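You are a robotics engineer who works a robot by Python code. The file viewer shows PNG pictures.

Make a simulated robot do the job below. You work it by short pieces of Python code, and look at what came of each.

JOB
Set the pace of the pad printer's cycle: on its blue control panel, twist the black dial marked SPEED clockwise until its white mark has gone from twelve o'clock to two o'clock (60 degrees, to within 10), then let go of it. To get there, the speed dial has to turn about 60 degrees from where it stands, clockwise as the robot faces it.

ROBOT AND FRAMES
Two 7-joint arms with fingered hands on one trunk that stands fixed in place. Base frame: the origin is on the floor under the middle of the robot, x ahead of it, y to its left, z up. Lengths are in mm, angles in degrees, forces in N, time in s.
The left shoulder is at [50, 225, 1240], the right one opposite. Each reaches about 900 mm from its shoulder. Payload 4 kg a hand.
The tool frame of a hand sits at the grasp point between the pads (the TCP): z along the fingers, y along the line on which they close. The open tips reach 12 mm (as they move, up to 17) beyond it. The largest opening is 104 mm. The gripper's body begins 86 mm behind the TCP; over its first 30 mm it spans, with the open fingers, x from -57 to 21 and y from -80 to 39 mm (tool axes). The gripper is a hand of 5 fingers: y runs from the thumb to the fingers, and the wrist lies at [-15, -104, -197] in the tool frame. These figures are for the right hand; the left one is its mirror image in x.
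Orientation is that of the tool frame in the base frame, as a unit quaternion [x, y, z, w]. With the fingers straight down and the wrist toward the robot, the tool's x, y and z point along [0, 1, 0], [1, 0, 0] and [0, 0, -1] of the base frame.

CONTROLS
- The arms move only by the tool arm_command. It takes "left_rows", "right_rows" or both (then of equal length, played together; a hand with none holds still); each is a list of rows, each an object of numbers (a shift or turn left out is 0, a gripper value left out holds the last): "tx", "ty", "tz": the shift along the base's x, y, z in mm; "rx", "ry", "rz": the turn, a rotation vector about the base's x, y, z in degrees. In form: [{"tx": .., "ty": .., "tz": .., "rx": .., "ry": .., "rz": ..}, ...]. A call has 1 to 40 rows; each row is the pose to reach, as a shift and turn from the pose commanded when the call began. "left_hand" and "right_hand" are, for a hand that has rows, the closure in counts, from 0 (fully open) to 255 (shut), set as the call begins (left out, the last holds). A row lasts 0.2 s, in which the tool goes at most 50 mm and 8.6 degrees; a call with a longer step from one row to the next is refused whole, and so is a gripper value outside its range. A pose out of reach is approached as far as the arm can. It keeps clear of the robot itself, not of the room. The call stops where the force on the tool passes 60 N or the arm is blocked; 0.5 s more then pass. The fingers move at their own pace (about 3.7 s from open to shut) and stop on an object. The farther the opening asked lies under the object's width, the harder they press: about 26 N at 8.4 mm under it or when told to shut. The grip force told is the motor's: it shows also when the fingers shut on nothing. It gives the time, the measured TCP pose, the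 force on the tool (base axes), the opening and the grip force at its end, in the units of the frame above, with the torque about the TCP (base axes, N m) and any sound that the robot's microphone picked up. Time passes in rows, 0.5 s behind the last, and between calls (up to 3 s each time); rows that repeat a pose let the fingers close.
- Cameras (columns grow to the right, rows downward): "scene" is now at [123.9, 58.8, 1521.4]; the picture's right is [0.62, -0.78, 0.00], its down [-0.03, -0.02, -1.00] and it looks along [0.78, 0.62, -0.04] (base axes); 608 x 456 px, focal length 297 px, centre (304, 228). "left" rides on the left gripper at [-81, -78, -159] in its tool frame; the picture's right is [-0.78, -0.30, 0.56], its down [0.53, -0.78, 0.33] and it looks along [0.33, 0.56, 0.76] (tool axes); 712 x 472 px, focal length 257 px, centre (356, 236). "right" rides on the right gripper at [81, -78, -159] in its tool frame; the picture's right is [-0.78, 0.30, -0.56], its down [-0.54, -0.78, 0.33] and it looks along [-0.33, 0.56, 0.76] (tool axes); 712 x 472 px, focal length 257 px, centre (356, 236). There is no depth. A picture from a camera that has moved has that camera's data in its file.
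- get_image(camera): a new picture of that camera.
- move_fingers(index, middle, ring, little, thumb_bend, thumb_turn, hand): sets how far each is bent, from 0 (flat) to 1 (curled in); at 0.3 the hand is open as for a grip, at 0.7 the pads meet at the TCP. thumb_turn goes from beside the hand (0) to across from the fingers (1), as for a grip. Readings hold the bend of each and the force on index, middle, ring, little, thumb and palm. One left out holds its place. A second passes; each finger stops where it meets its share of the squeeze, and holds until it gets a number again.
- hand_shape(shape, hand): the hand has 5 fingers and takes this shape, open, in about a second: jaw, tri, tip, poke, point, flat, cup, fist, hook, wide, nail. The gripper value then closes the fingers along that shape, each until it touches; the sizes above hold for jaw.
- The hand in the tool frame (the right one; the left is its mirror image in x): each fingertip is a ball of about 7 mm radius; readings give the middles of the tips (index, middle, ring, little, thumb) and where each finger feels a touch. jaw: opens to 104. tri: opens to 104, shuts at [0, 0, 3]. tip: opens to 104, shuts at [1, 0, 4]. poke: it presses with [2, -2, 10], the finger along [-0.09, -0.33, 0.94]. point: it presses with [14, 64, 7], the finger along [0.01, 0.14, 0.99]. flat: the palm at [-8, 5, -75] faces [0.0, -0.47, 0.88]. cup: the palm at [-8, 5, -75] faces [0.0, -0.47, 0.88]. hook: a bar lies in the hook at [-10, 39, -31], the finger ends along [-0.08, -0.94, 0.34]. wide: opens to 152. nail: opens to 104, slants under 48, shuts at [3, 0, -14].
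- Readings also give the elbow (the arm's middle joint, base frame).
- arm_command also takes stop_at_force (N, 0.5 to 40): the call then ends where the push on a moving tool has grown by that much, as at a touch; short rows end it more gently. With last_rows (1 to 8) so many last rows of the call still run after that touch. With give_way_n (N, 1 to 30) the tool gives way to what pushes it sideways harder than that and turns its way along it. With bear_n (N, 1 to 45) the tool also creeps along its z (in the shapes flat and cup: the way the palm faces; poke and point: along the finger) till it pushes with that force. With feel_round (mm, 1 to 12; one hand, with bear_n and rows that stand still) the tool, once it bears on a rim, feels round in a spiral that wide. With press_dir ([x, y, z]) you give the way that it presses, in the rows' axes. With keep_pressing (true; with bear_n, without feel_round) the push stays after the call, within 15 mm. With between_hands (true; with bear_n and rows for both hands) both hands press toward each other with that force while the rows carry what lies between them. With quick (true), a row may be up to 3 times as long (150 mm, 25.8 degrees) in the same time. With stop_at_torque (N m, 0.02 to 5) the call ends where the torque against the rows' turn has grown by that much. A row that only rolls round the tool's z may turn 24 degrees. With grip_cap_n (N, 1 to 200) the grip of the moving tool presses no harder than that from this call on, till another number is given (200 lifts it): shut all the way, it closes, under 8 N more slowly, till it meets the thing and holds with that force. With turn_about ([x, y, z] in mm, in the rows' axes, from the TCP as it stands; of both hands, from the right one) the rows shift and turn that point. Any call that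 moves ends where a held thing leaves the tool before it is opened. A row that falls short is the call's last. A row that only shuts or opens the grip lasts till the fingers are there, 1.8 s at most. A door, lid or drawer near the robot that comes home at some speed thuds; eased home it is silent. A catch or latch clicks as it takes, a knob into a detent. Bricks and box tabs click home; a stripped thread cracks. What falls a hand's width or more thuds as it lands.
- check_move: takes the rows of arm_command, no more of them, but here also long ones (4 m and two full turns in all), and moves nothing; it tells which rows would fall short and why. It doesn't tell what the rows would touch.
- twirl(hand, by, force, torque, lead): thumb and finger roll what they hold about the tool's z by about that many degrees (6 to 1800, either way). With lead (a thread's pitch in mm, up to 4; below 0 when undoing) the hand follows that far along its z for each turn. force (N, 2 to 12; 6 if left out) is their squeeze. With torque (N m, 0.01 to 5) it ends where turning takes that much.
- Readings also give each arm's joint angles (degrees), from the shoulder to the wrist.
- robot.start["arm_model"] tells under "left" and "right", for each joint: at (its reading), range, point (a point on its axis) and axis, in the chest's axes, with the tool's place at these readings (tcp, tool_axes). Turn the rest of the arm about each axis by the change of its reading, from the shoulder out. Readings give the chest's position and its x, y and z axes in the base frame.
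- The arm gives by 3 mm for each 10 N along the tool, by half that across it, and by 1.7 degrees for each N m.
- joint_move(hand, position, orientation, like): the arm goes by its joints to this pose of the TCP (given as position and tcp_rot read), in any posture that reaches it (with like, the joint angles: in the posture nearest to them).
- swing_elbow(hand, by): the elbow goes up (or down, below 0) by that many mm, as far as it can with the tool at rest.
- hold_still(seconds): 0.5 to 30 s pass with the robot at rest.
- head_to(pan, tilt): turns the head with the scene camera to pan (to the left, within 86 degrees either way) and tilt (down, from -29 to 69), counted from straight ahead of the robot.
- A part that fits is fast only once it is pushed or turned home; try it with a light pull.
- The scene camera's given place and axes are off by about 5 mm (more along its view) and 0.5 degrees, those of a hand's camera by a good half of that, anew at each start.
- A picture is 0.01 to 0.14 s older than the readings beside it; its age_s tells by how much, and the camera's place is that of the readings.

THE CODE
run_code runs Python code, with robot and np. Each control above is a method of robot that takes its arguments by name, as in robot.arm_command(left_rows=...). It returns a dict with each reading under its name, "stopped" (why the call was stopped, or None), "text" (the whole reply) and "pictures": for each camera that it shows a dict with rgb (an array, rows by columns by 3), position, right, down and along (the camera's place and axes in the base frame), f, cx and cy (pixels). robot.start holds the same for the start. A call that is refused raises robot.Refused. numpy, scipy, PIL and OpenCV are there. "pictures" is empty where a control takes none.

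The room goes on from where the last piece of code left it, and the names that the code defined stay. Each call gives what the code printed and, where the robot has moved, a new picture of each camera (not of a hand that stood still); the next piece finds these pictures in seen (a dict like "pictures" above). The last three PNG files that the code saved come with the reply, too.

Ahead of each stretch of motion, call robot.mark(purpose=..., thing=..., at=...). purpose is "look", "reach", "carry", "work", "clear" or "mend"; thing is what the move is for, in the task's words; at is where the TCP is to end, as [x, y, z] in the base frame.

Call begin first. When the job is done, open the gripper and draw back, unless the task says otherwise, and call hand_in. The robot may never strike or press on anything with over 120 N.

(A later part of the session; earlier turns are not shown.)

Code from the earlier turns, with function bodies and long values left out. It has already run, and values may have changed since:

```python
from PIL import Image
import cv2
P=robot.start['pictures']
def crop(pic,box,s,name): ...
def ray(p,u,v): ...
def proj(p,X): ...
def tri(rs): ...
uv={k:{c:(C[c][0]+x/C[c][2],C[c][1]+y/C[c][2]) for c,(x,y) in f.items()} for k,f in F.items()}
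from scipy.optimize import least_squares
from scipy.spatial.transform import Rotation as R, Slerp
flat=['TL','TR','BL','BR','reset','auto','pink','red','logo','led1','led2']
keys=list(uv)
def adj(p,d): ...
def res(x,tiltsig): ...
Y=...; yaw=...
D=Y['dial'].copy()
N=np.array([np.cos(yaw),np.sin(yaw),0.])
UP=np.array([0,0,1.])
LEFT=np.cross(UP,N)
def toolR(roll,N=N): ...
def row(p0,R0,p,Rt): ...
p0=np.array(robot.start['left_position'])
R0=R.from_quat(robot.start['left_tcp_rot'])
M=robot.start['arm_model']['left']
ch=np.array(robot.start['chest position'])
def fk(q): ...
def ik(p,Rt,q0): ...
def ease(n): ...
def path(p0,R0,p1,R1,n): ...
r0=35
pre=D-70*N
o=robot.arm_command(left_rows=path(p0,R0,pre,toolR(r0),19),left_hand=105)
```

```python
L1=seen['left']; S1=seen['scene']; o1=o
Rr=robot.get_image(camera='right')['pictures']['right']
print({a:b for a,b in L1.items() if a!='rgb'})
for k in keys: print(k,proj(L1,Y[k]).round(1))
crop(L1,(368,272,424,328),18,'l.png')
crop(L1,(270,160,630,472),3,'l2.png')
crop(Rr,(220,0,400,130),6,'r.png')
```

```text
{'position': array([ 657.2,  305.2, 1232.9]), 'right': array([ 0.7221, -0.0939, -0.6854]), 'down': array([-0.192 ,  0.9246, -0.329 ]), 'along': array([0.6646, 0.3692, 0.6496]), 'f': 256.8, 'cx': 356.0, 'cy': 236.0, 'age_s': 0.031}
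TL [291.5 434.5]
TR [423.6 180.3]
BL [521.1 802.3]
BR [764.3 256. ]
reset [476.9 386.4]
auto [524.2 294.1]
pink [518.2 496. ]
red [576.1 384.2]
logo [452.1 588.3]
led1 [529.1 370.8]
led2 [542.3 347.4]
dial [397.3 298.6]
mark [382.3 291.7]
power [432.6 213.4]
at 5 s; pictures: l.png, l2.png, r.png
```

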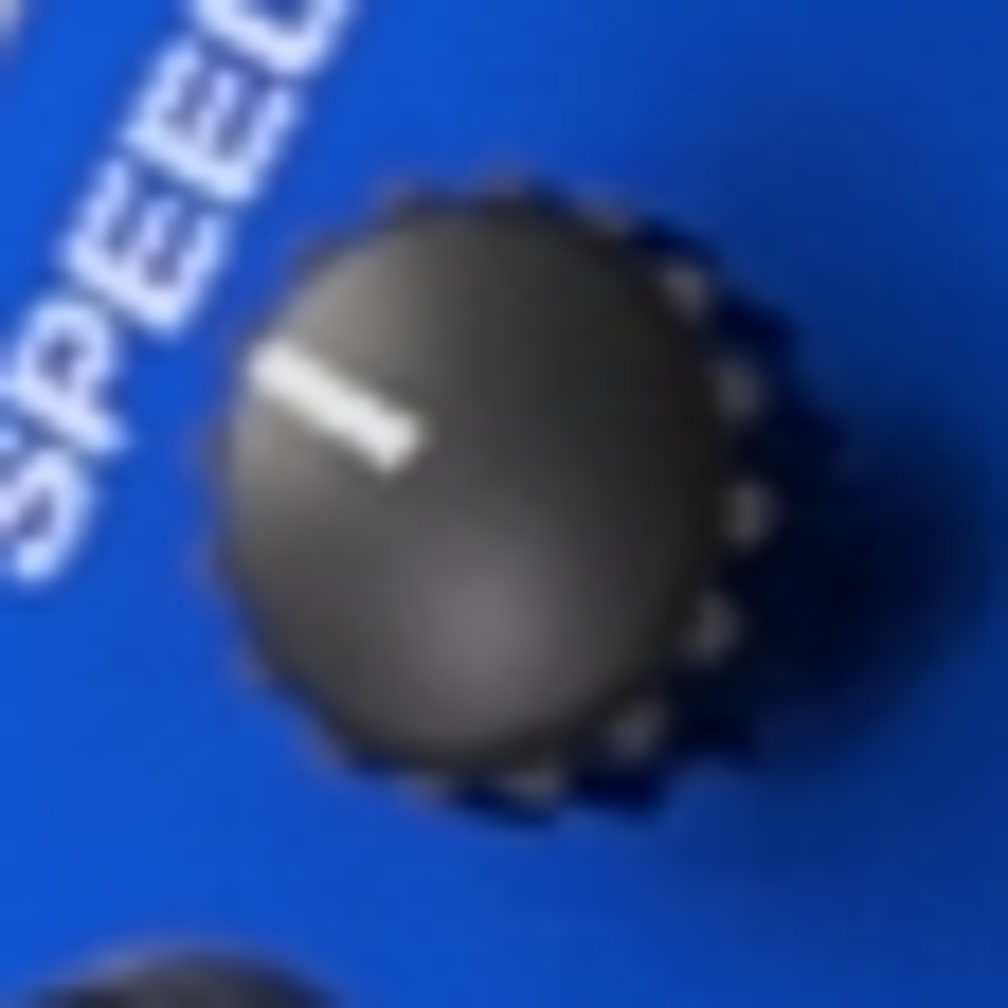

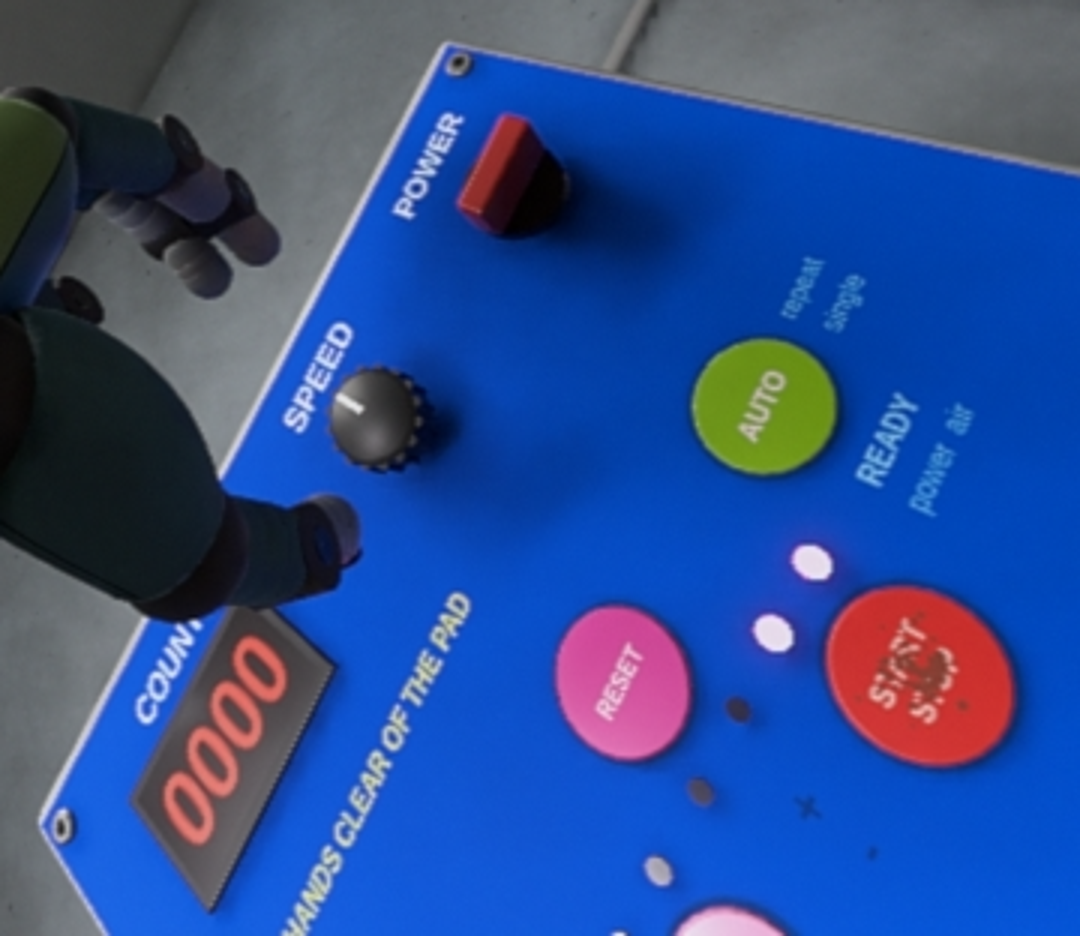

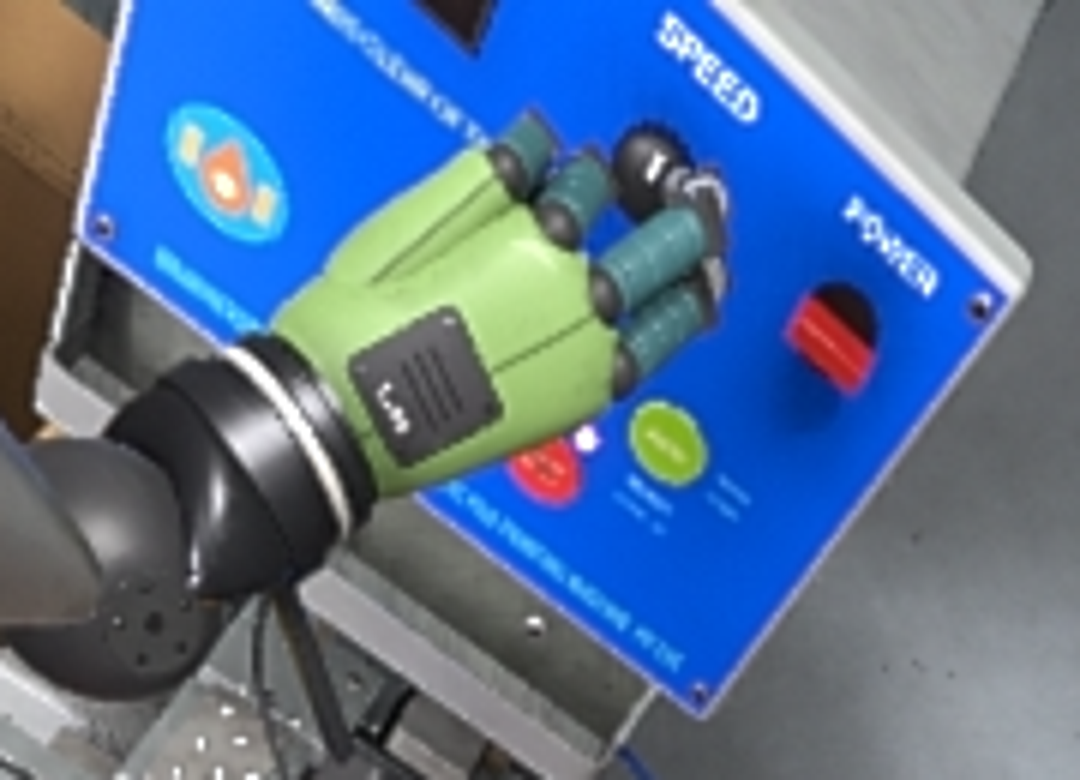

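```python
V={'scene':P['scene'],'right':P['right'],'left':P['left'],'l1':L1}
mount={'scene':0,'right':1,'left':2,'l1':2}
def adjc(p,d):
    B=np.c_[p['right'],p['down'],p['along']]
    return adj(p,np.r_[B@d[:3],B@d[3:]])
uv2={k:dict(uv[k]) for k in flat}
for k,(a,b) in {'TL':(63,827),'TR':(458,63),'reset':(623,682),'auto':(765,406),'red':(921,676),'led1':(812,562),'led2':(773,633)}.items(): uv2[k]['l1']=(270+a/3,160+b/3)
l1=lambda a,b:(368+a/18,272+b/18)
uv2['mo']={'l1':l1(262,358),'left':(360+405/25,13+315/25),'right':(314+495/30,14+330/30)}
uv2['mi']={'l1':l1(408,447),'left':(360+490/25,13+470/25),'right':(314+425/30,14+500/30)}
ribs=[(400,195),(505,185),(605,215),(685,290),(738,390),(745,510),(712,628),(635,730),(535,780),(430,785),(330,750),(250,670),(215,570),(210,450)]
ribs=np.array([l1(*r) for r in ribs])
k2=list(uv2)
p1=np.array(o1['left_position']); R1=R.from_quat(o1['left_tcp_rot'])
tips=p1+R1.apply(np.array(o1['left_fingertips']))
print('tips in crop',((proj(L1,tips)-[270,160])*3).round(0))
tipuv={0:(270+255/3,160+241/3),1:(270+208/3,160+274/3),4:(270+331/3,160+523/3)}
def res2(x,usetips):
    r=[]
    cp={c:adjc(V[c],x[6*m:6*m+6]) for c,m in mount.items()}
    for i in range(3):
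        s=1 if i==0 else .6
        r+=list(x[6*i:6*i+3]/(3.5*s))+list(x[6*i+3:6*i+6]/(.35*s))
    cp['left']=adj(cp['left'],x[25:31]); r+=list(x[25:28]/.7)+list(x[28:31]/.15)
    yaw,d,a,z,h,rad,ph=x[18:25]
    nn=np.array([np.cos(yaw),np.sin(yaw),0]); ll=np.cross(UP,nn)
    Yy=dict(zip(k2,x[31:].reshape(-1,3)))
    for k in k2:
        for c,q in uv2[k].items(): r+=list((proj(cp[c],Yy[k])-q)/(.35 if k in flat else .5))
        if k in flat: r.append((Yy[k]@nn-d)/.7)
    r+= [(Yy['TL'][2]-Yy['TR'][2])/.5,(Yy['BL'][2]-Yy['BR'][2])/.5]
    cc=nn*(d-h)+ll*a+UP*z
    an=ph+np.arange(len(ribs))*2*np.pi/16
    r+=list(((proj(cp['l1'],cc+rad*(np.outer(np.cos(an),UP)-np.outer(np.sin(an),ll)))-ribs)/.6).ravel())
    r+=[(Yy['mo']@ll-a)/.3,(Yy['mi']@ll-a)/.3]
    for c in ('scene','right','left'): r+=list((proj(cp[c],cc+nn*h*.4)-uv['dial'][c])/.7)
    if usetips:
        for i,q in tipuv.items(): r+=list((proj(cp['l1'],tips[i])-q)/1.5)
    return np.array(r)
x0=np.r_[np.zeros(18),yaw,958,D@LEFT,1345,18,15,.8,np.zeros(6),np.concatenate([Y.get(k,Y['mark']) for k in k2])]
for ut in (0,1):
    s=least_squares(res2,x0,args=(ut,),x_scale='jac'); x2=s.x; sd=np.sqrt(np.diag(np.linalg.inv(s.jac.T@s.jac)))
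    print(s.cost,x2[:18].round(2)); print(np.degrees(x2[18]),x2[19:24].round(1),np.degrees(x2[24]),sd[18:25].round(2))
    yaw2,d2,a2,z2,h2,rad2,ph2=x2[18:25]; N2=np.array([np.cos(yaw2),np.sin(yaw2),0]); L2=np.cross(UP,N2)
    base=N2*d2+L2*a2+UP*z2; Y2=dict(zip(k2,x2[31:].reshape(-1,3)))
    print('base',base.round(1),'in tool',R1.inv().apply(base-p1).round(1))
    for k in('mo','mi'): print(k,(np.c_[N2,L2,UP].T@(Y2[k]-base)).round(1))
```

```text
tips in crop [[247. 235.]
 [204. 265.]
 [ 19. 401.]
 [-45. 431.]
 [315. 517.]]
1338.4972896895547 [-0.37 -1.44  1.64  0.21  0.16  0.09  0.09 -2.15 -1.25  0.25  0.21 -0.03
  1.66 -0.31  2.4  -0.09 -0.03  0.28]
32.449619964991946 [ 958.2  -71.5 1344.3   18.8   15.3] 45.07860269431632 [0.   1.69 3.92 1.33 1.22 0.18 0.01]
base [ 847.   453.8 1344.3] in tool [ 0.6 -2.8 82.8]
mo [-19.6   0.   13.4]
mi [-21.7  -0.1   2.3]
1343.2390711976275 [-0.49 -1.83  2.25  0.29  0.15  0.11 -0.04 -2.57 -1.52  0.3   0.2  -0.02
 -1.64 -1.14  2.72 -0.08  0.    0.35]
32.49683513355843 [ 955.4  -71.6 1346.6   18.7   15.2] 45.13889884149474 [0.   1.32 3.6  0.93 1.22 0.18 0.01]
base [ 844.3  452.9 1346.6] in tool [ 2.5 -1.3 80. ]
mo [-19.5   0.1  13.3]
mi [-21.6  -0.1   2.2]
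at 5 s; pictures: none, as the robot has not moved
```

```python
f=s.fun; print([(i,round(v,1)) for i,v in enumerate(f) if abs(v)>2.5],len(f))
cp={c:adjc(V[c],x2[6*m:6*m+6]) for c,m in mount.items()}
for k in k2:
    print(k,{c:(proj(cp[c],Y2[k])-q).round(1).tolist() for c,q in uv2[k].items()})
def onplane(p,q,h):
    o_,d_=ray(p,*q); t=((base-h*N2-o_)@N2)/(d_@N2); w=o_+t*d_-base; return np.array([-w@L2,w[2]])
w=np.array([onplane(cp['l1'],q,h2) for q in ribs]); an=np.degrees(np.unwrap(np.arctan2(w[:,0],w[:,1])))
print(an.round(0),np.diff(an).round(0),np.hypot(*w.T).round(1))
```

```text
[(93, np.float64(14.8)), (95, np.float64(14.4)), (96, np.float64(10.1)), (97, np.float64(14.2)), (98, np.float64(-16.9)), (99, np.float64(-6.8)), (100, np.float64(16.1)), (101, np.float64(3.3)), (102, np.float64(-15.1)), (104, np.float64(-14.4)), (105, np.float64(-10.5)), (106, np.float64(-14.4)), (107, np.float64(15.6)), (108, np.float64(7.6)), (109, np.float64(-15.1)), (110, np.float64(-5.8))] 167
TL {'scene': [0.3, 0.1], 'left': [1.7, 1.3], 'l1': [-0.0, 0.1]}
TR {'scene': [-0.2, -0.0], 'right': [-0.2, -0.2], 'l1': [-0.1, -0.3]}
BL {'scene': [-0.1, 0.1], 'right': [0.1, -0.0], 'left': [1.4, 1.0]}
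BR {'scene': [0.1, -0.1], 'right': [0.1, -0.2], 'left': [1.5, 1.1]}
reset {'scene': [0.2, 0.2], 'right': [0.2, 0.2], 'left': [1.4, 1.0], 'l1': [-0.2, 0.1]}
auto {'scene': [-0.2, 0.3], 'right': [-0.1, 0.1], 'left': [1.3, 1.3], 'l1': [-0.1, -0.2]}
pink {'scene': [0.0, -0.0], 'right': [0.1, 0.0], 'left': [1.3, 1.1]}
red {'scene': [0.1, 0.0], 'right': [0.0, 0.0], 'left': [1.4, 1.1], 'l1': [-0.0, 0.0]}
logo {'scene': [-0.1, -0.3], 'right': [-0.1, 0.1], 'left': [1.5, 1.0]}
led1 {'scene': [5.2, 0.1], 'right': [5.0, 3.5], 'left': [6.4, -4.9], 'l1': [-2.4, 5.6]}
led2 {'scene': [-5.3, -0.3], 'right': [-5.1, -3.7], 'left': [-3.6, 6.5], 'l1': [2.6, -5.3]}
mo {'l1': [0.0, -0.0], 'left': [1.6, 1.2], 'right': [-0.0, 0.1]}
mi {'l1': [0.0, 0.1], 'left': [1.8, 1.2], 'right': [-0.2, -0.5]}
[ 45.  68.  91. 113. 135. 157. 179. 203. 226. 248. 270. 293. 314. 338.] [23. 23. 23. 22. 22. 22. 24. 22. 22. 22. 23. 21. 24.] [15.4 15.1 15.2 15.1 15.3 15.2 15.2 15.3 15.1 15.1 15.3 15.5 15.2 15.2]
at 5 s; pictures: none, as the robot has not moved
```

```python
uv2['led1']['l1'],uv2['led2']['l1']=uv2['led2']['l1'],uv2['led1']['l1']
for ut in (0,1):
    s=least_squares(res2,x0,args=(ut,),x_scale='jac'); x2=s.x; sd=np.sqrt(np.diag(np.linalg.inv(s.jac.T@s.jac)))
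    print(s.cost,x2[:18].round(2)); print(np.degrees(x2[18]),x2[19:24].round(1),np.degrees(x2[24]),sd[18:25].round(2))
    yaw2,d2,a2,z2,h2,rad2,ph2=x2[18:25]; N2=np.array([np.cos(yaw2),np.sin(yaw2),0]); L2=np.cross(UP,N2)
    base=N2*d2+L2*a2+UP*z2; Y2=dict(zip(k2,x2[31:].reshape(-1,3)))
    print('base',base.round(1),'in tool',R1.inv().apply(base-p1).round(1))
    for k in('mo','mi'): print(k,(np.c_[N2,L2,UP].T@(Y2[k]-base)).round(1))
print('cmd',pre,'meas',p1, np.degrees((R1*toolR(r0).inv()).as_rotvec()))
G=base-15*N2
print(robot.check_move(left_rows=[row(p1,R1,G,toolR(r0+a,N2)) for a in range(0,80,5)])['text'])
```

```text
11.448614562146295 [ 0.39 -1.67  0.27  0.24  0.08  0.07  0.77 -1.93 -1.45  0.29  0.23 -0.06
  1.01 -0.29  1.62 -0.09  0.11  0.16]
32.48254799827998 [ 960.2  -71.9 1344.5   19.8   15.4] 44.99959614777767 [0.   1.7  3.92 1.33 1.23 0.18 0.01]
base [ 848.6  455.  1344.5] in tool [ 0.9 -2.7 84.8]
mo [-20.5   0.   13.5]
mi [-22.5  -0.1   2.4]
16.065954804699626 [ 0.35 -2.04  0.95  0.32  0.07  0.08  0.7  -2.35 -1.68  0.35  0.22 -0.05
 -2.2  -1.22  2.01 -0.07  0.14  0.24]
32.528610828678175 [ 957.4  -72.1 1346.9   19.8   15.3] 45.058920542713366 [0.   1.32 3.6  0.93 1.23 0.18 0.01]
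base [ 846.   454.  1346.9] in tool [ 2.7 -1.1 82.1]
mo [-20.5   0.1  13.4]
mi [-22.4  -0.1   2.3]
cmd [ 777.23689039  409.16617708 1345.00751656] meas [ 778.3  407.5 1345.9] [ 0.14465684 -0.16766078  0.15381104]
every row is in reach
left fingertips at the last pose, as now bent (base frame): [[854.0, 422.0, 1325.0], [857.0, 417.0, 1340.0], [787.0, 416.0, 1371.0], [783.0, 411.0, 1382.0], [816.0, 479.0, 1358.0]]
at 5 s; pictures: scene
```

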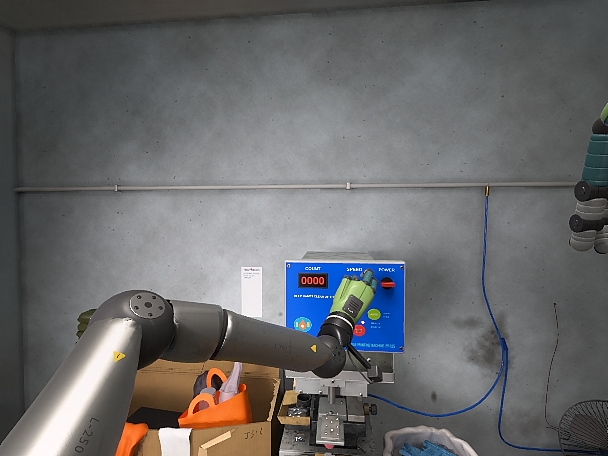

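```python
B=np.array([846.8,454.3,1346.2]); G=B-15.5*N2
robot.mark(purpose='reach',thing='black dial marked SPEED',at=G.round(1).tolist())
o=robot.arm_command(left_rows=path(p1,R1,G,toolR(r0,N2),10),left_hand=145,stop_at_force=4)
print(o['stopped']); print(o['text']); print(G)
```

```text
None
t: 8.5
left_position: [834.0, 447.8, 1345.6]
left_tcp_rot: [0.511, 0.491, 0.692, 0.137]
left_force: [0.3, 0.3, 0.0]
left_moment: [0.0, 0.01, -0.02]
left_finger_gap: 43.2
left_grip_force: 0.2
left_shape: tri
left_bend: [0.52, 0.53, 0.95, 0.96, 0.53, 1.0]
left_finger forces: [0.0, 0.1, 0.1, 0.0, 0.1, 0.0]
left_fingertips: [[-9.2, 30.6, 3.5], [8.4, 28.8, 4.0], [24.7, -6.8, -55.3], [37.4, -8.2, -62.2], [-0.2, -30.8, 3.5]]
left_joint angles: [-61.9, 143.2, 34.9, 61.4, -32.4, -49.9, 118.8]
left_elbow: [310.7, 427.3, 1362.9]
right_position: [390.4, 0.6, 1505.5]
right_tcp_rot: [0.518, 0.856, 0.001, -0.001]
right_force: [0.2, -0.8, -0.5]
right_moment: [0.02, 0.01, 0.01]
right_finger_gap: 104.0
right_grip_force: 0.0
right_shape: jaw
right_bend: [0.3, 0.3, 0.3, 0.3, 0.3, 0.97]
right_finger forces: [0.0, 0.1, 0.1, 0.1, 0.0, 0.0]
right_fingertips: [[5.8, 58.0, 2.9], [-11.3, 59.0, 4.1], [-27.3, 58.5, 0.0], [-42.9, 57.0, -18.1], [0.4, -59.1, 1.9]]
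right_joint angles: [132.9, 15.9, -60.6, 77.9, 99.9, -108.0, 45.6]
right_elbow: [293.1, -304.0, 1479.1]
left joints allow a turn about the tool's z of: [60.0, -20.0]
chest position: [0.1, 0.7, 1239.4]
chest axes: [[1.0, 0.0, 0.0], [0.0, 1.0, 0.0], [0.0, 0.0, 1.0]]
head pan, tilt: [38.5, 2.2]
[ 833.7315929   445.96532928 1346.2       ]
at 8 s; pictures: scene, left
```

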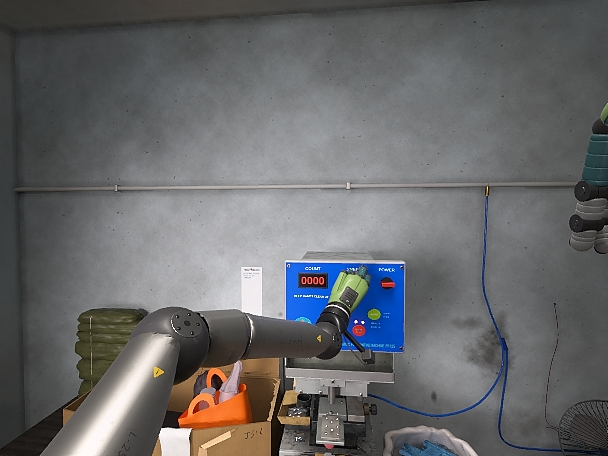

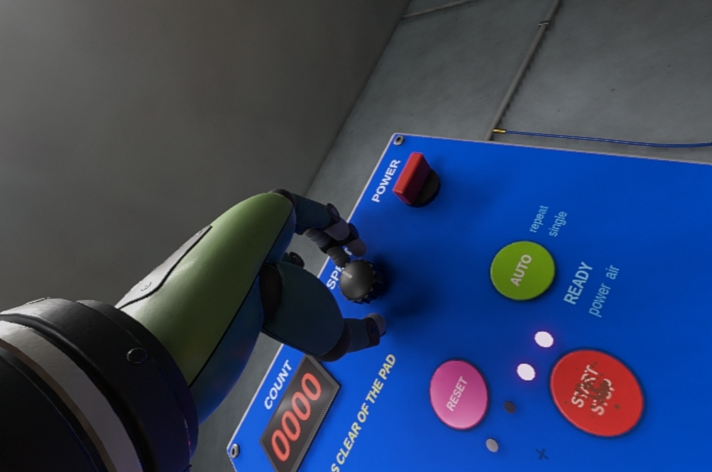

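```python
L2p=seen['left']; o2=o
p2=np.array(o['left_position']); R2=R.from_quat(o['left_tcp_rot'])
from PIL import ImageDraw
def overlay(pic,m,box,s_,name,o,gain=1.0,draw=True):
    a=(255*(pic['rgb']/255.)**gain).astype(np.uint8)
    im=Image.fromarray(a).crop(box); im=im.resize((im.width*s_,im.height*s_),Image.BICUBIC)
    c=adjc(pic,x2[6*m:6*m+6]); dr=ImageDraw.Draw(im)
    an=np.arange(16)*np.pi/8
    if draw:
        for q in (proj(c,base-h2*N2+rad2*(np.outer(np.cos(an),UP)-np.outer(np.sin(an),L2)))-box[:2])*s_: dr.ellipse([q[0]-2,q[1]-2,q[0]+2,q[1]+2],fill='yellow')
        t=np.array(o['left_position'])+R.from_quat(o['left_tcp_rot']).apply(np.array(o['left_fingertips']))
        for q in (proj(c,t[[0,1,4]])-box[:2])*s_: dr.ellipse([q[0]-3,q[1]-3,q[0]+3,q[1]+3],fill='red')
    im.save(name)
overlay(L2p,2,(300,215,430,355),8,'l.png',o,.6)
Rr=robot.get_image(camera='right')['pictures']['right']
overlay(Rr,1,(295,0,365,70),14,'r.png',o,.8)
print(R2.inv().apply(base-p2))
```

```text
[-0.27903065  1.79624499 13.48149449]
at 8 s; pictures: l.png, r.png
```

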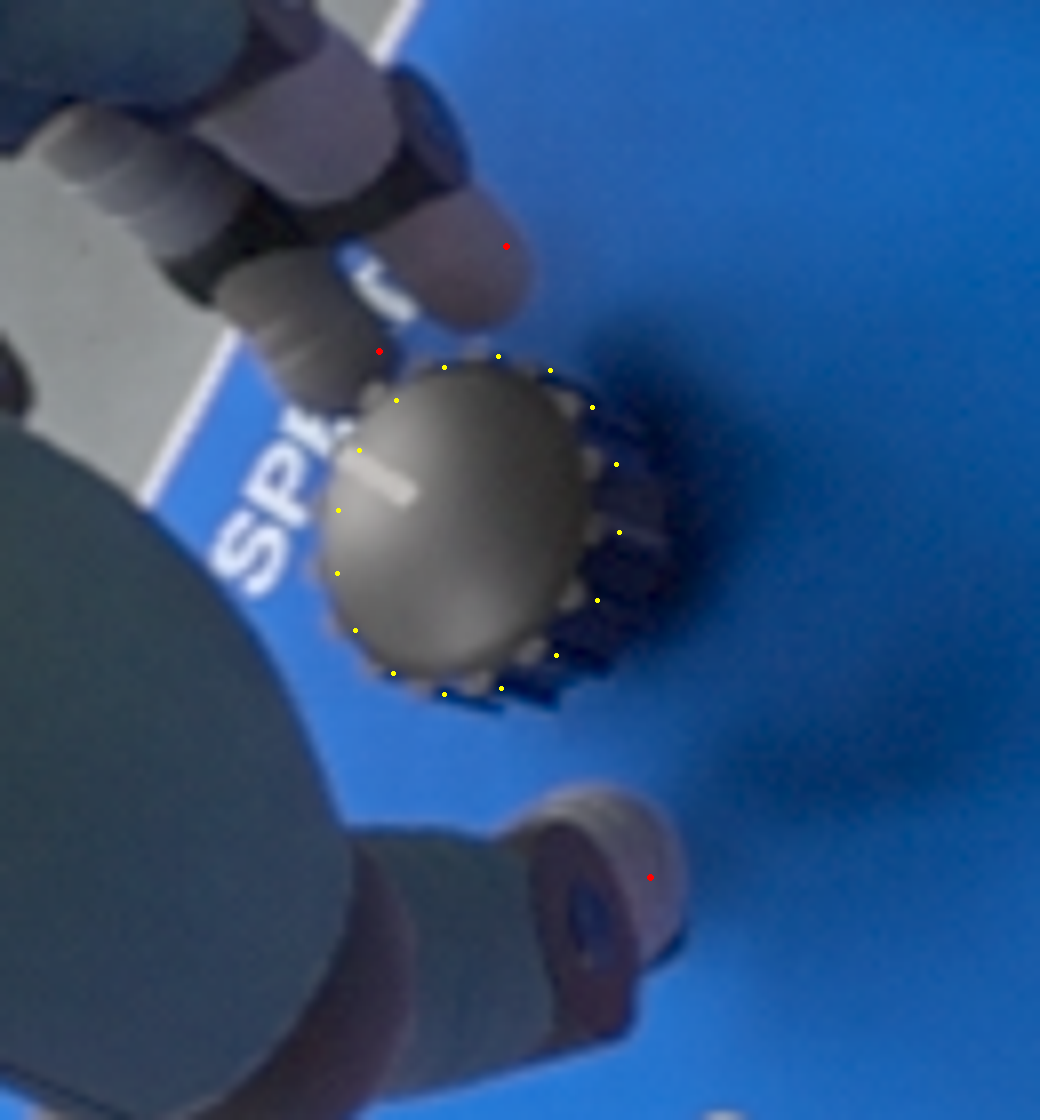

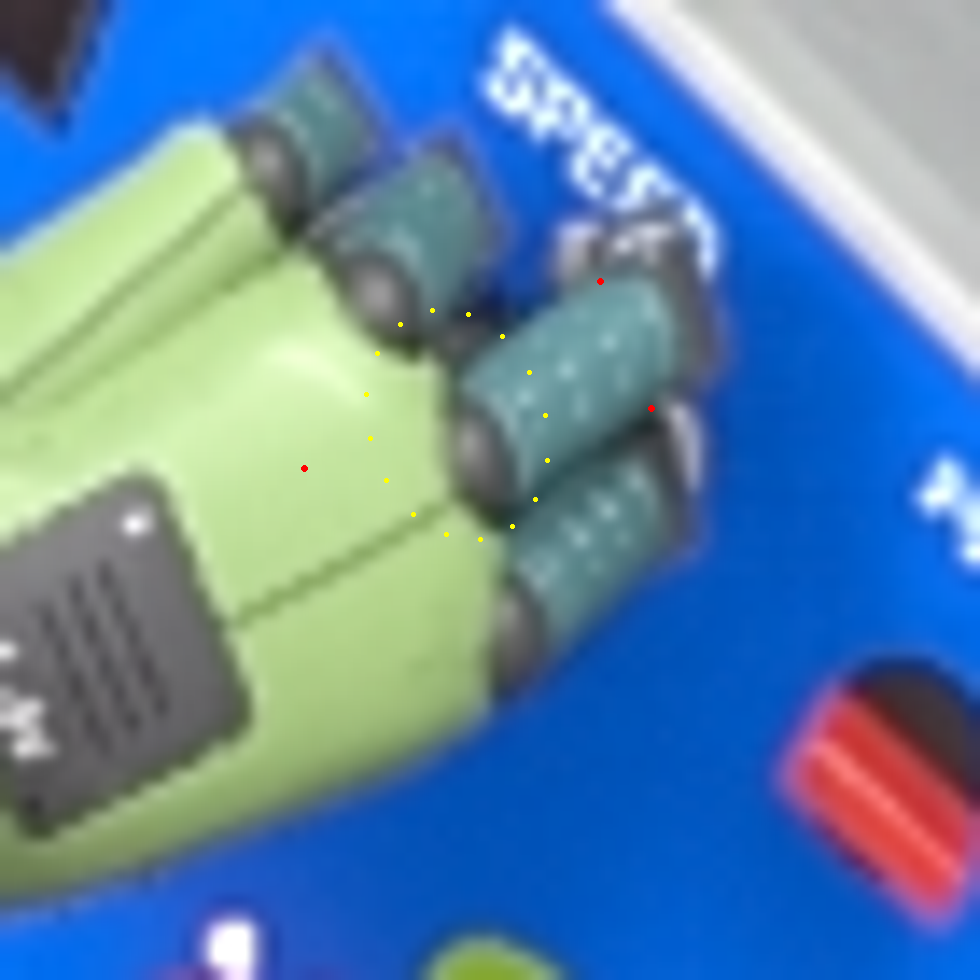

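```python
robot.mark(purpose='reach',thing='black dial marked SPEED',at=p2.round(1).tolist())
o=robot.arm_command(left_rows=[{'tx':0}],left_hand=255,grip_cap_n=16)
print(o['stopped']); print('\n'.join(l for l in o['text'].split('\n') if not l.startswith('right')))
pic=robot.get_image(camera='left')['pictures']['left']
overlay(pic,2,(300,215,430,355),8,'l.png',o,.6)
```

```text
None
t: 10.2
left_position: [834.2, 447.3, 1346.0]
left_tcp_rot: [0.512, 0.49, 0.691, 0.139]
left_force: [2.0, 0.2, 2.8]
left_mean force: [0.41, -0.27, 1.19]
left_moment: [-0.02, -0.04, -0.01]
left_finger_gap: 22.7
left_grip_force: 16.0
left_shape: tri
left_bend: [0.6, 0.62, 0.98, 0.99, 0.62, 1.0]
left_finger forces: [8.3, 7.8, 0.1, 0.0, 13.1, 0.0]
left_fingertips: [[-9.1, 19.4, 3.3], [8.5, 17.7, 2.8], [25.3, -7.2, -59.6], [36.2, -8.2, -66.6], [-0.5, -17.2, 3.1]]
left_touch: [[-7.3, 16.1, 4.3], [6.2, 14.9, 2.9], -, -, [-0.3, -12.6, 3.8]]
left_joint angles: [-61.9, 143.2, 34.9, 61.3, -32.4, -50.0, 118.9]
left_elbow: [312.9, 426.3, 1361.7]
left joints allow a turn about the tool's z of: [60.0, -20.0]
chest position: [0.1, 0.6, 1239.4]
chest axes: [[1.0, 0.0, 0.0], [0.0, 1.0, 0.0001], [0.0, -0.0001, 1.0]]
head pan, tilt: [38.5, 2.2]
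at 10 s; pictures: scene, left, l.png
```

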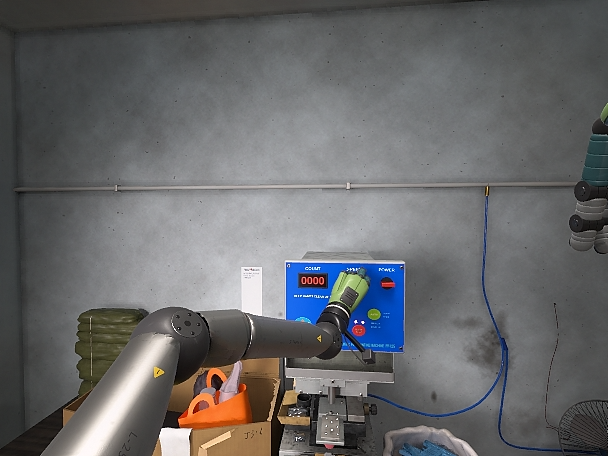

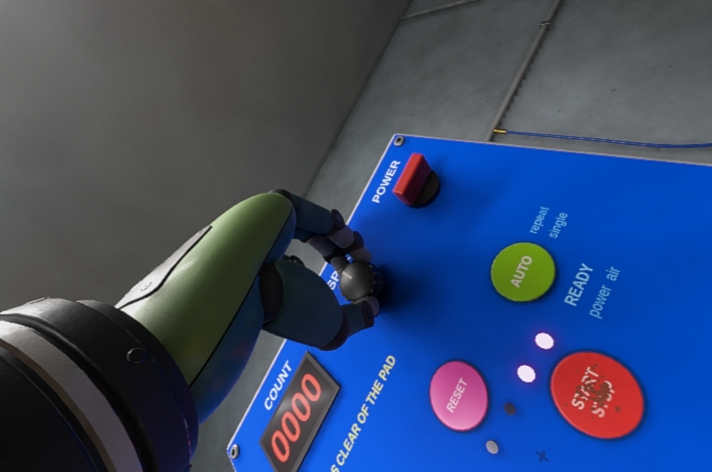

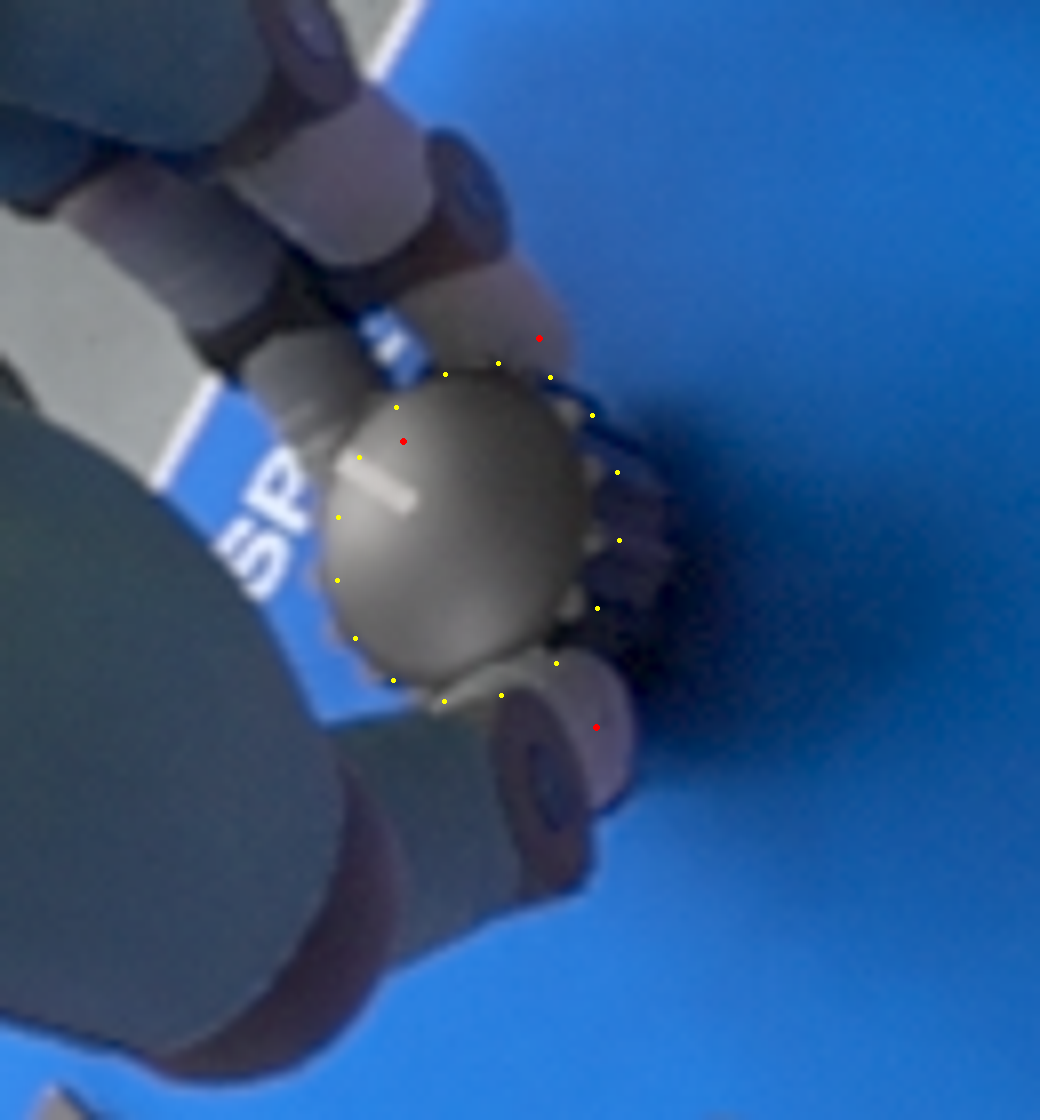

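```python
L3=pic; o3=o
p3=np.array(o['left_position']); R3=R.from_quat(o['left_tcp_rot'])
ab=R3.apply([-.4,2.0,0])
rows=[dict(zip(['rx','ry','rz'],map(float,N2*60*u))) for u in ease(14)]
c=robot.check_move(left_rows=rows)['text']; print(c)
if c.startswith('every row'):
    robot.mark(purpose='work',thing='black dial marked SPEED',at=p3.round(1).tolist())
    o=robot.arm_command(left_rows=rows,turn_about=ab.tolist(),stop_at_torque=0.8)
    print(o['stopped']); print('\n'.join(l for l in o['text'].split('\n') if not l.startswith('right')))
    print('hand turned',np.degrees((R.from_quat(o['left_tcp_rot'])*R3.inv()).as_rotvec())@N2)
    pic=robot.get_image(camera='left')['pictures']['left']
    overlay(pic,2,(300,215,430,355),8,'l.png',o,.6)
```

```text
every row is in reach
left fingertips at the last pose, as now bent (base frame): [[846.0, 434.0, 1334.0], [845.0, 433.0, 1352.0], [780.0, 419.0, 1370.0], [775.0, 416.0, 1381.0], [826.0, 463.0, 1346.0]]
None
t: 13.2
left_position: [833.1, 447.9, 1347.8]
left_tcp_rot: [0.688, 0.169, 0.668, -0.227]
left_force: [4.1, 0.6, 3.9]
left_moment: [-0.02, -0.02, -0.01]
left_finger_gap: 22.2
left_grip_force: 16.6
left_shape: tri
left_bend: [0.6, 0.62, 1.0, 1.0, 0.62, 1.0]
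left_finger forces: [7.6, 8.7, 0.0, 0.0, 14.0, 0.0]
left_fingertips: [[-9.1, 19.4, 3.3], [9.2, 19.5, 2.7], [25.1, -5.3, -65.3], [37.1, -5.0, -70.8], [-0.5, -17.2, 3.1]]
left_touch: [[-7.1, 15.7, 4.1], [6.1, 15.9, 2.5], -, -, [0.0, -12.1, 3.5]]
left_joint angles: [-52.0, 141.7, 34.4, 58.9, -62.6, -4.1, 98.7]
left_elbow: [280.5, 434.3, 1398.4]
left joints allow a turn about the tool's z of: [50.0, -80.0]
chest position: [0.2, 0.5, 1239.4]
chest axes: [[1.0, 0.0, -0.0001], [0.0, 1.0, 0.0001], [0.0001, -0.0001, 1.0]]
head pan, tilt: [38.5, 2.2]
hand turned 60.083002655892344
at 13 s; pictures: scene, left, l.png
```

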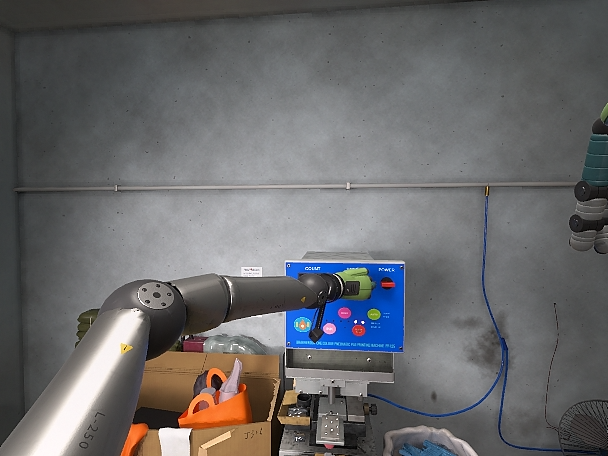

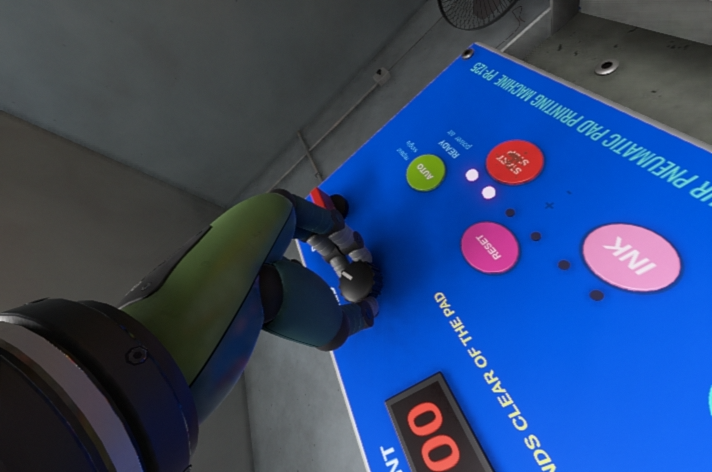

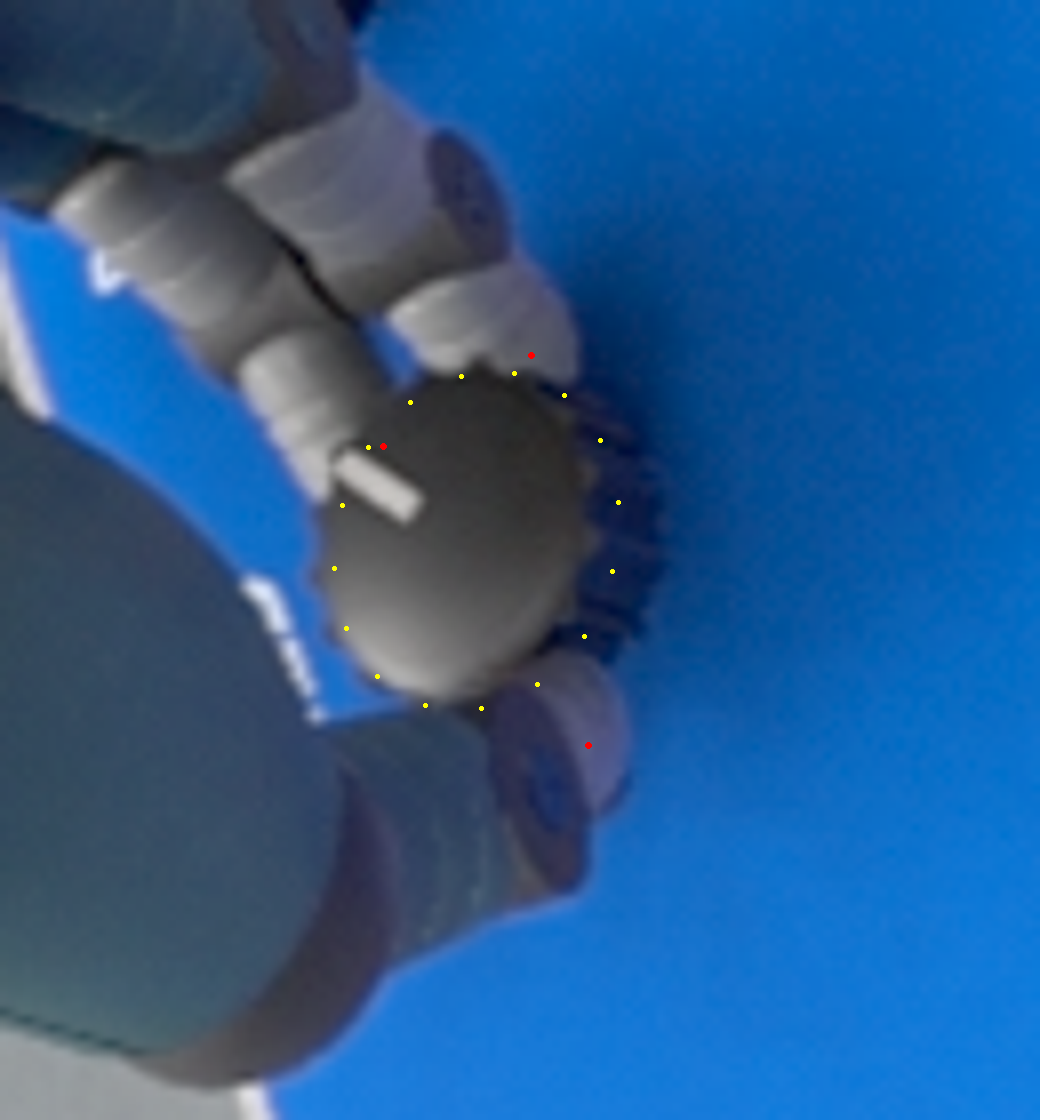

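```python
p4=np.array(o['left_position']); R4=R.from_quat(o['left_tcp_rot'])
back=p4-150*N2
rows=path(p4,R4,back,R4,10)
print(robot.check_move(left_rows=rows)['text'])
robot.mark(purpose='clear',thing='black dial marked SPEED',at=back.round(1).tolist())
o=robot.arm_command(left_rows=[{'tx':0}],left_hand=140)
print(o['left_finger_gap'],o['left_finger forces'],o['left_force'])
if o['left_finger_gap']>38 and max(o['left_finger forces'])<1:
    o=robot.arm_command(left_rows=rows,left_hand=0)
    print(o['stopped']); print('\n'.join(l for l in o['text'].split('\n') if not l.startswith('right')))
    L5=robot.get_image(camera='left')['pictures']['left']; R5=robot.get_image(camera='right')['pictures']['right']
    def rectify(pic,m,h,half=(30,30),s_=12,off=(0,0)):
        c=adjc(pic,x2[6*m:6*m+6])
        a,b=np.meshgrid(np.arange(-half[0],half[0],1/s_)+off[0],np.arange(-half[1],half[1],1/s_)+off[1])
        q=proj(c,base-h*N2-a[...,None]*L2-b[...,None]*UP).astype(np.float32)-.5
        return cv2.remap(pic['rgb'],q[...,0],q[...,1],cv2.INTER_CUBIC)
    ims=[rectify(L1,2,21.5,s_=8),rectify(L5,2,21.5,s_=8),rectify(R5,1,21.5,s_=8)]
    Image.fromarray(np.hstack(ims)).save('rect.png')
    crop(R5,(220,0,400,130),6,'r.png')
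```

```text
every row is in reach
left fingertips at the last pose, as now bent (base frame): [[719.0, 354.0, 1336.0], [719.0, 352.0, 1354.0], [650.0, 334.0, 1372.0], [646.0, 331.0, 1384.0], [699.0, 383.0, 1348.0]]
46.5 [0.0, 0.0, 0.1, 0.0, 0.1, 0.1] [0.8, -1.2, 0.1]
None
t: 18.3
left_position: [705.9, 368.0, 1345.7]
left_tcp_rot: [0.688, 0.169, 0.668, -0.228]
left_force: [1.1, 0.4, 0.4]
left_moment: [0.02, 0.04, -0.01]
left_finger_gap: 97.8
left_grip_force: 0.1
left_shape: tri
left_bend: [0.31, 0.3, 0.95, 0.96, 0.33, 0.97]
left_finger forces: [0.0, 0.1, 0.0, 0.0, 0.0, 0.0]
left_fingertips: [[-9.0, 56.7, 3.3], [8.6, 58.6, 4.1], [24.7, -7.3, -56.6], [36.8, -9.2, -61.1], [-1.2, -60.5, 1.3]]
left_joint angles: [-24.3, 146.1, 10.6, 99.3, -11.9, -24.6, 61.4]
left_elbow: [189.1, 417.1, 1501.0]
left joints allow a turn about the tool's z of: [10.0, -140.0]
chest position: [0.1, 0.7, 1239.4]
chest axes: [[1.0, 0.0, 0.0], [0.0, 1.0, 0.0], [0.0, 0.0, 1.0]]
head pan, tilt: [38.5, 2.2]
at 18 s; pictures: scene, left, rect.png, r.png
```

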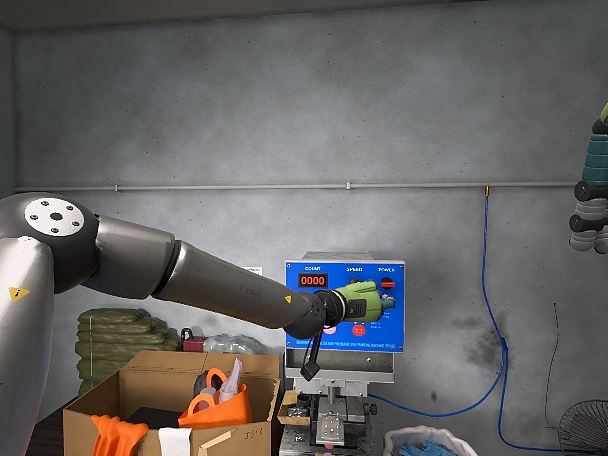

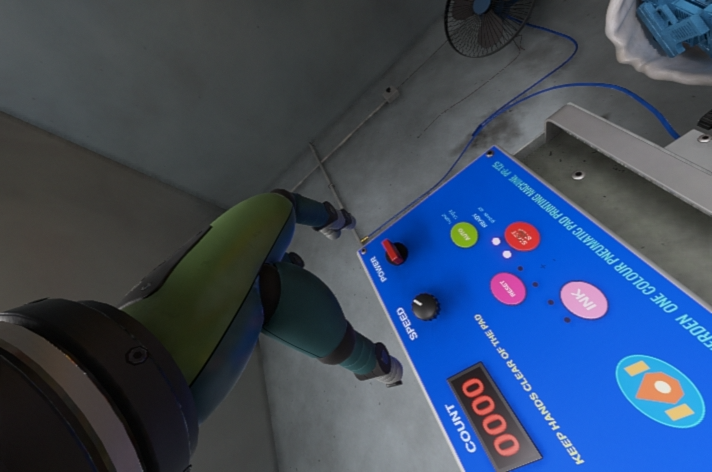

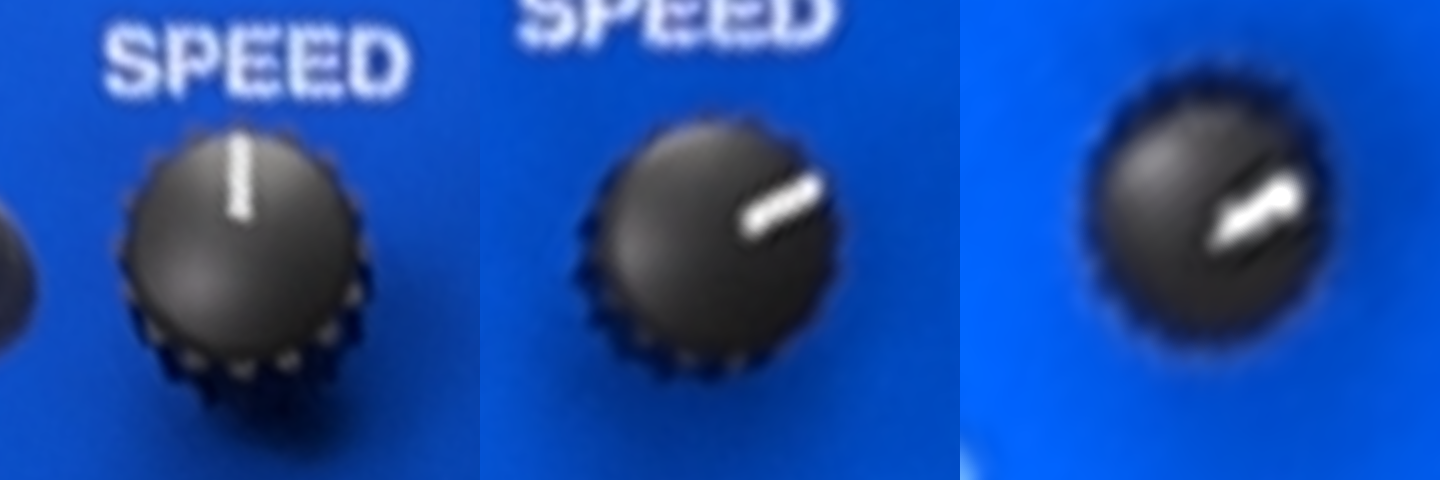

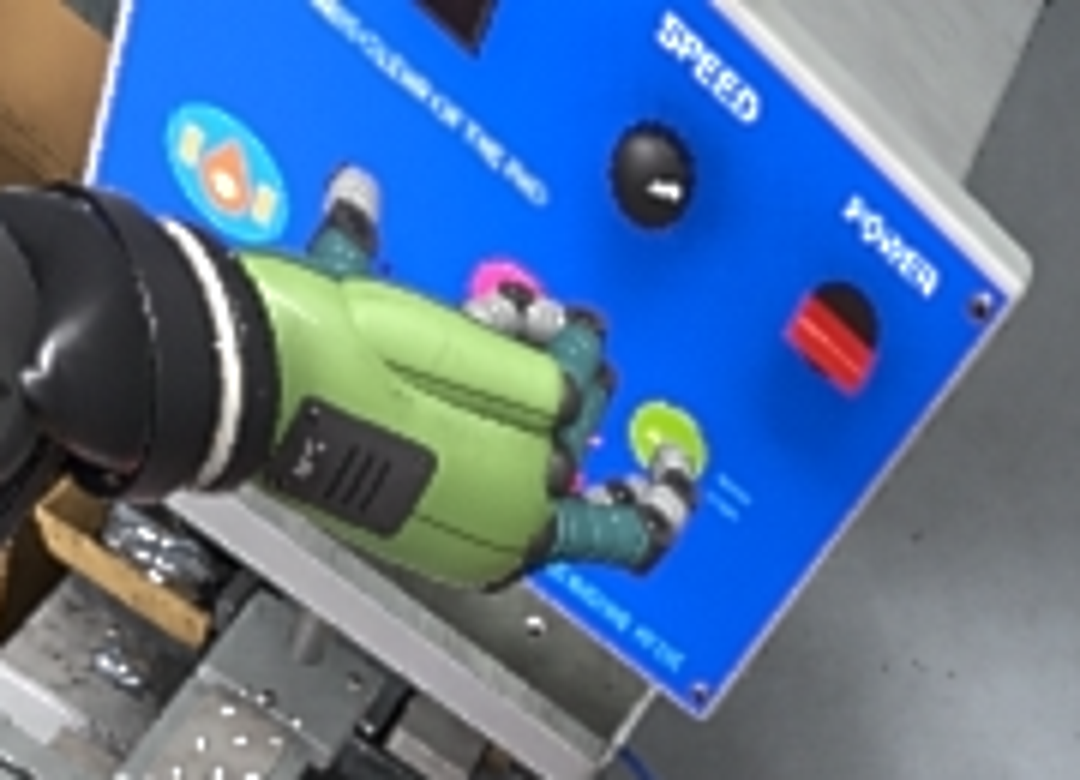

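Request:
hand_in()

```text
Handed in.
```

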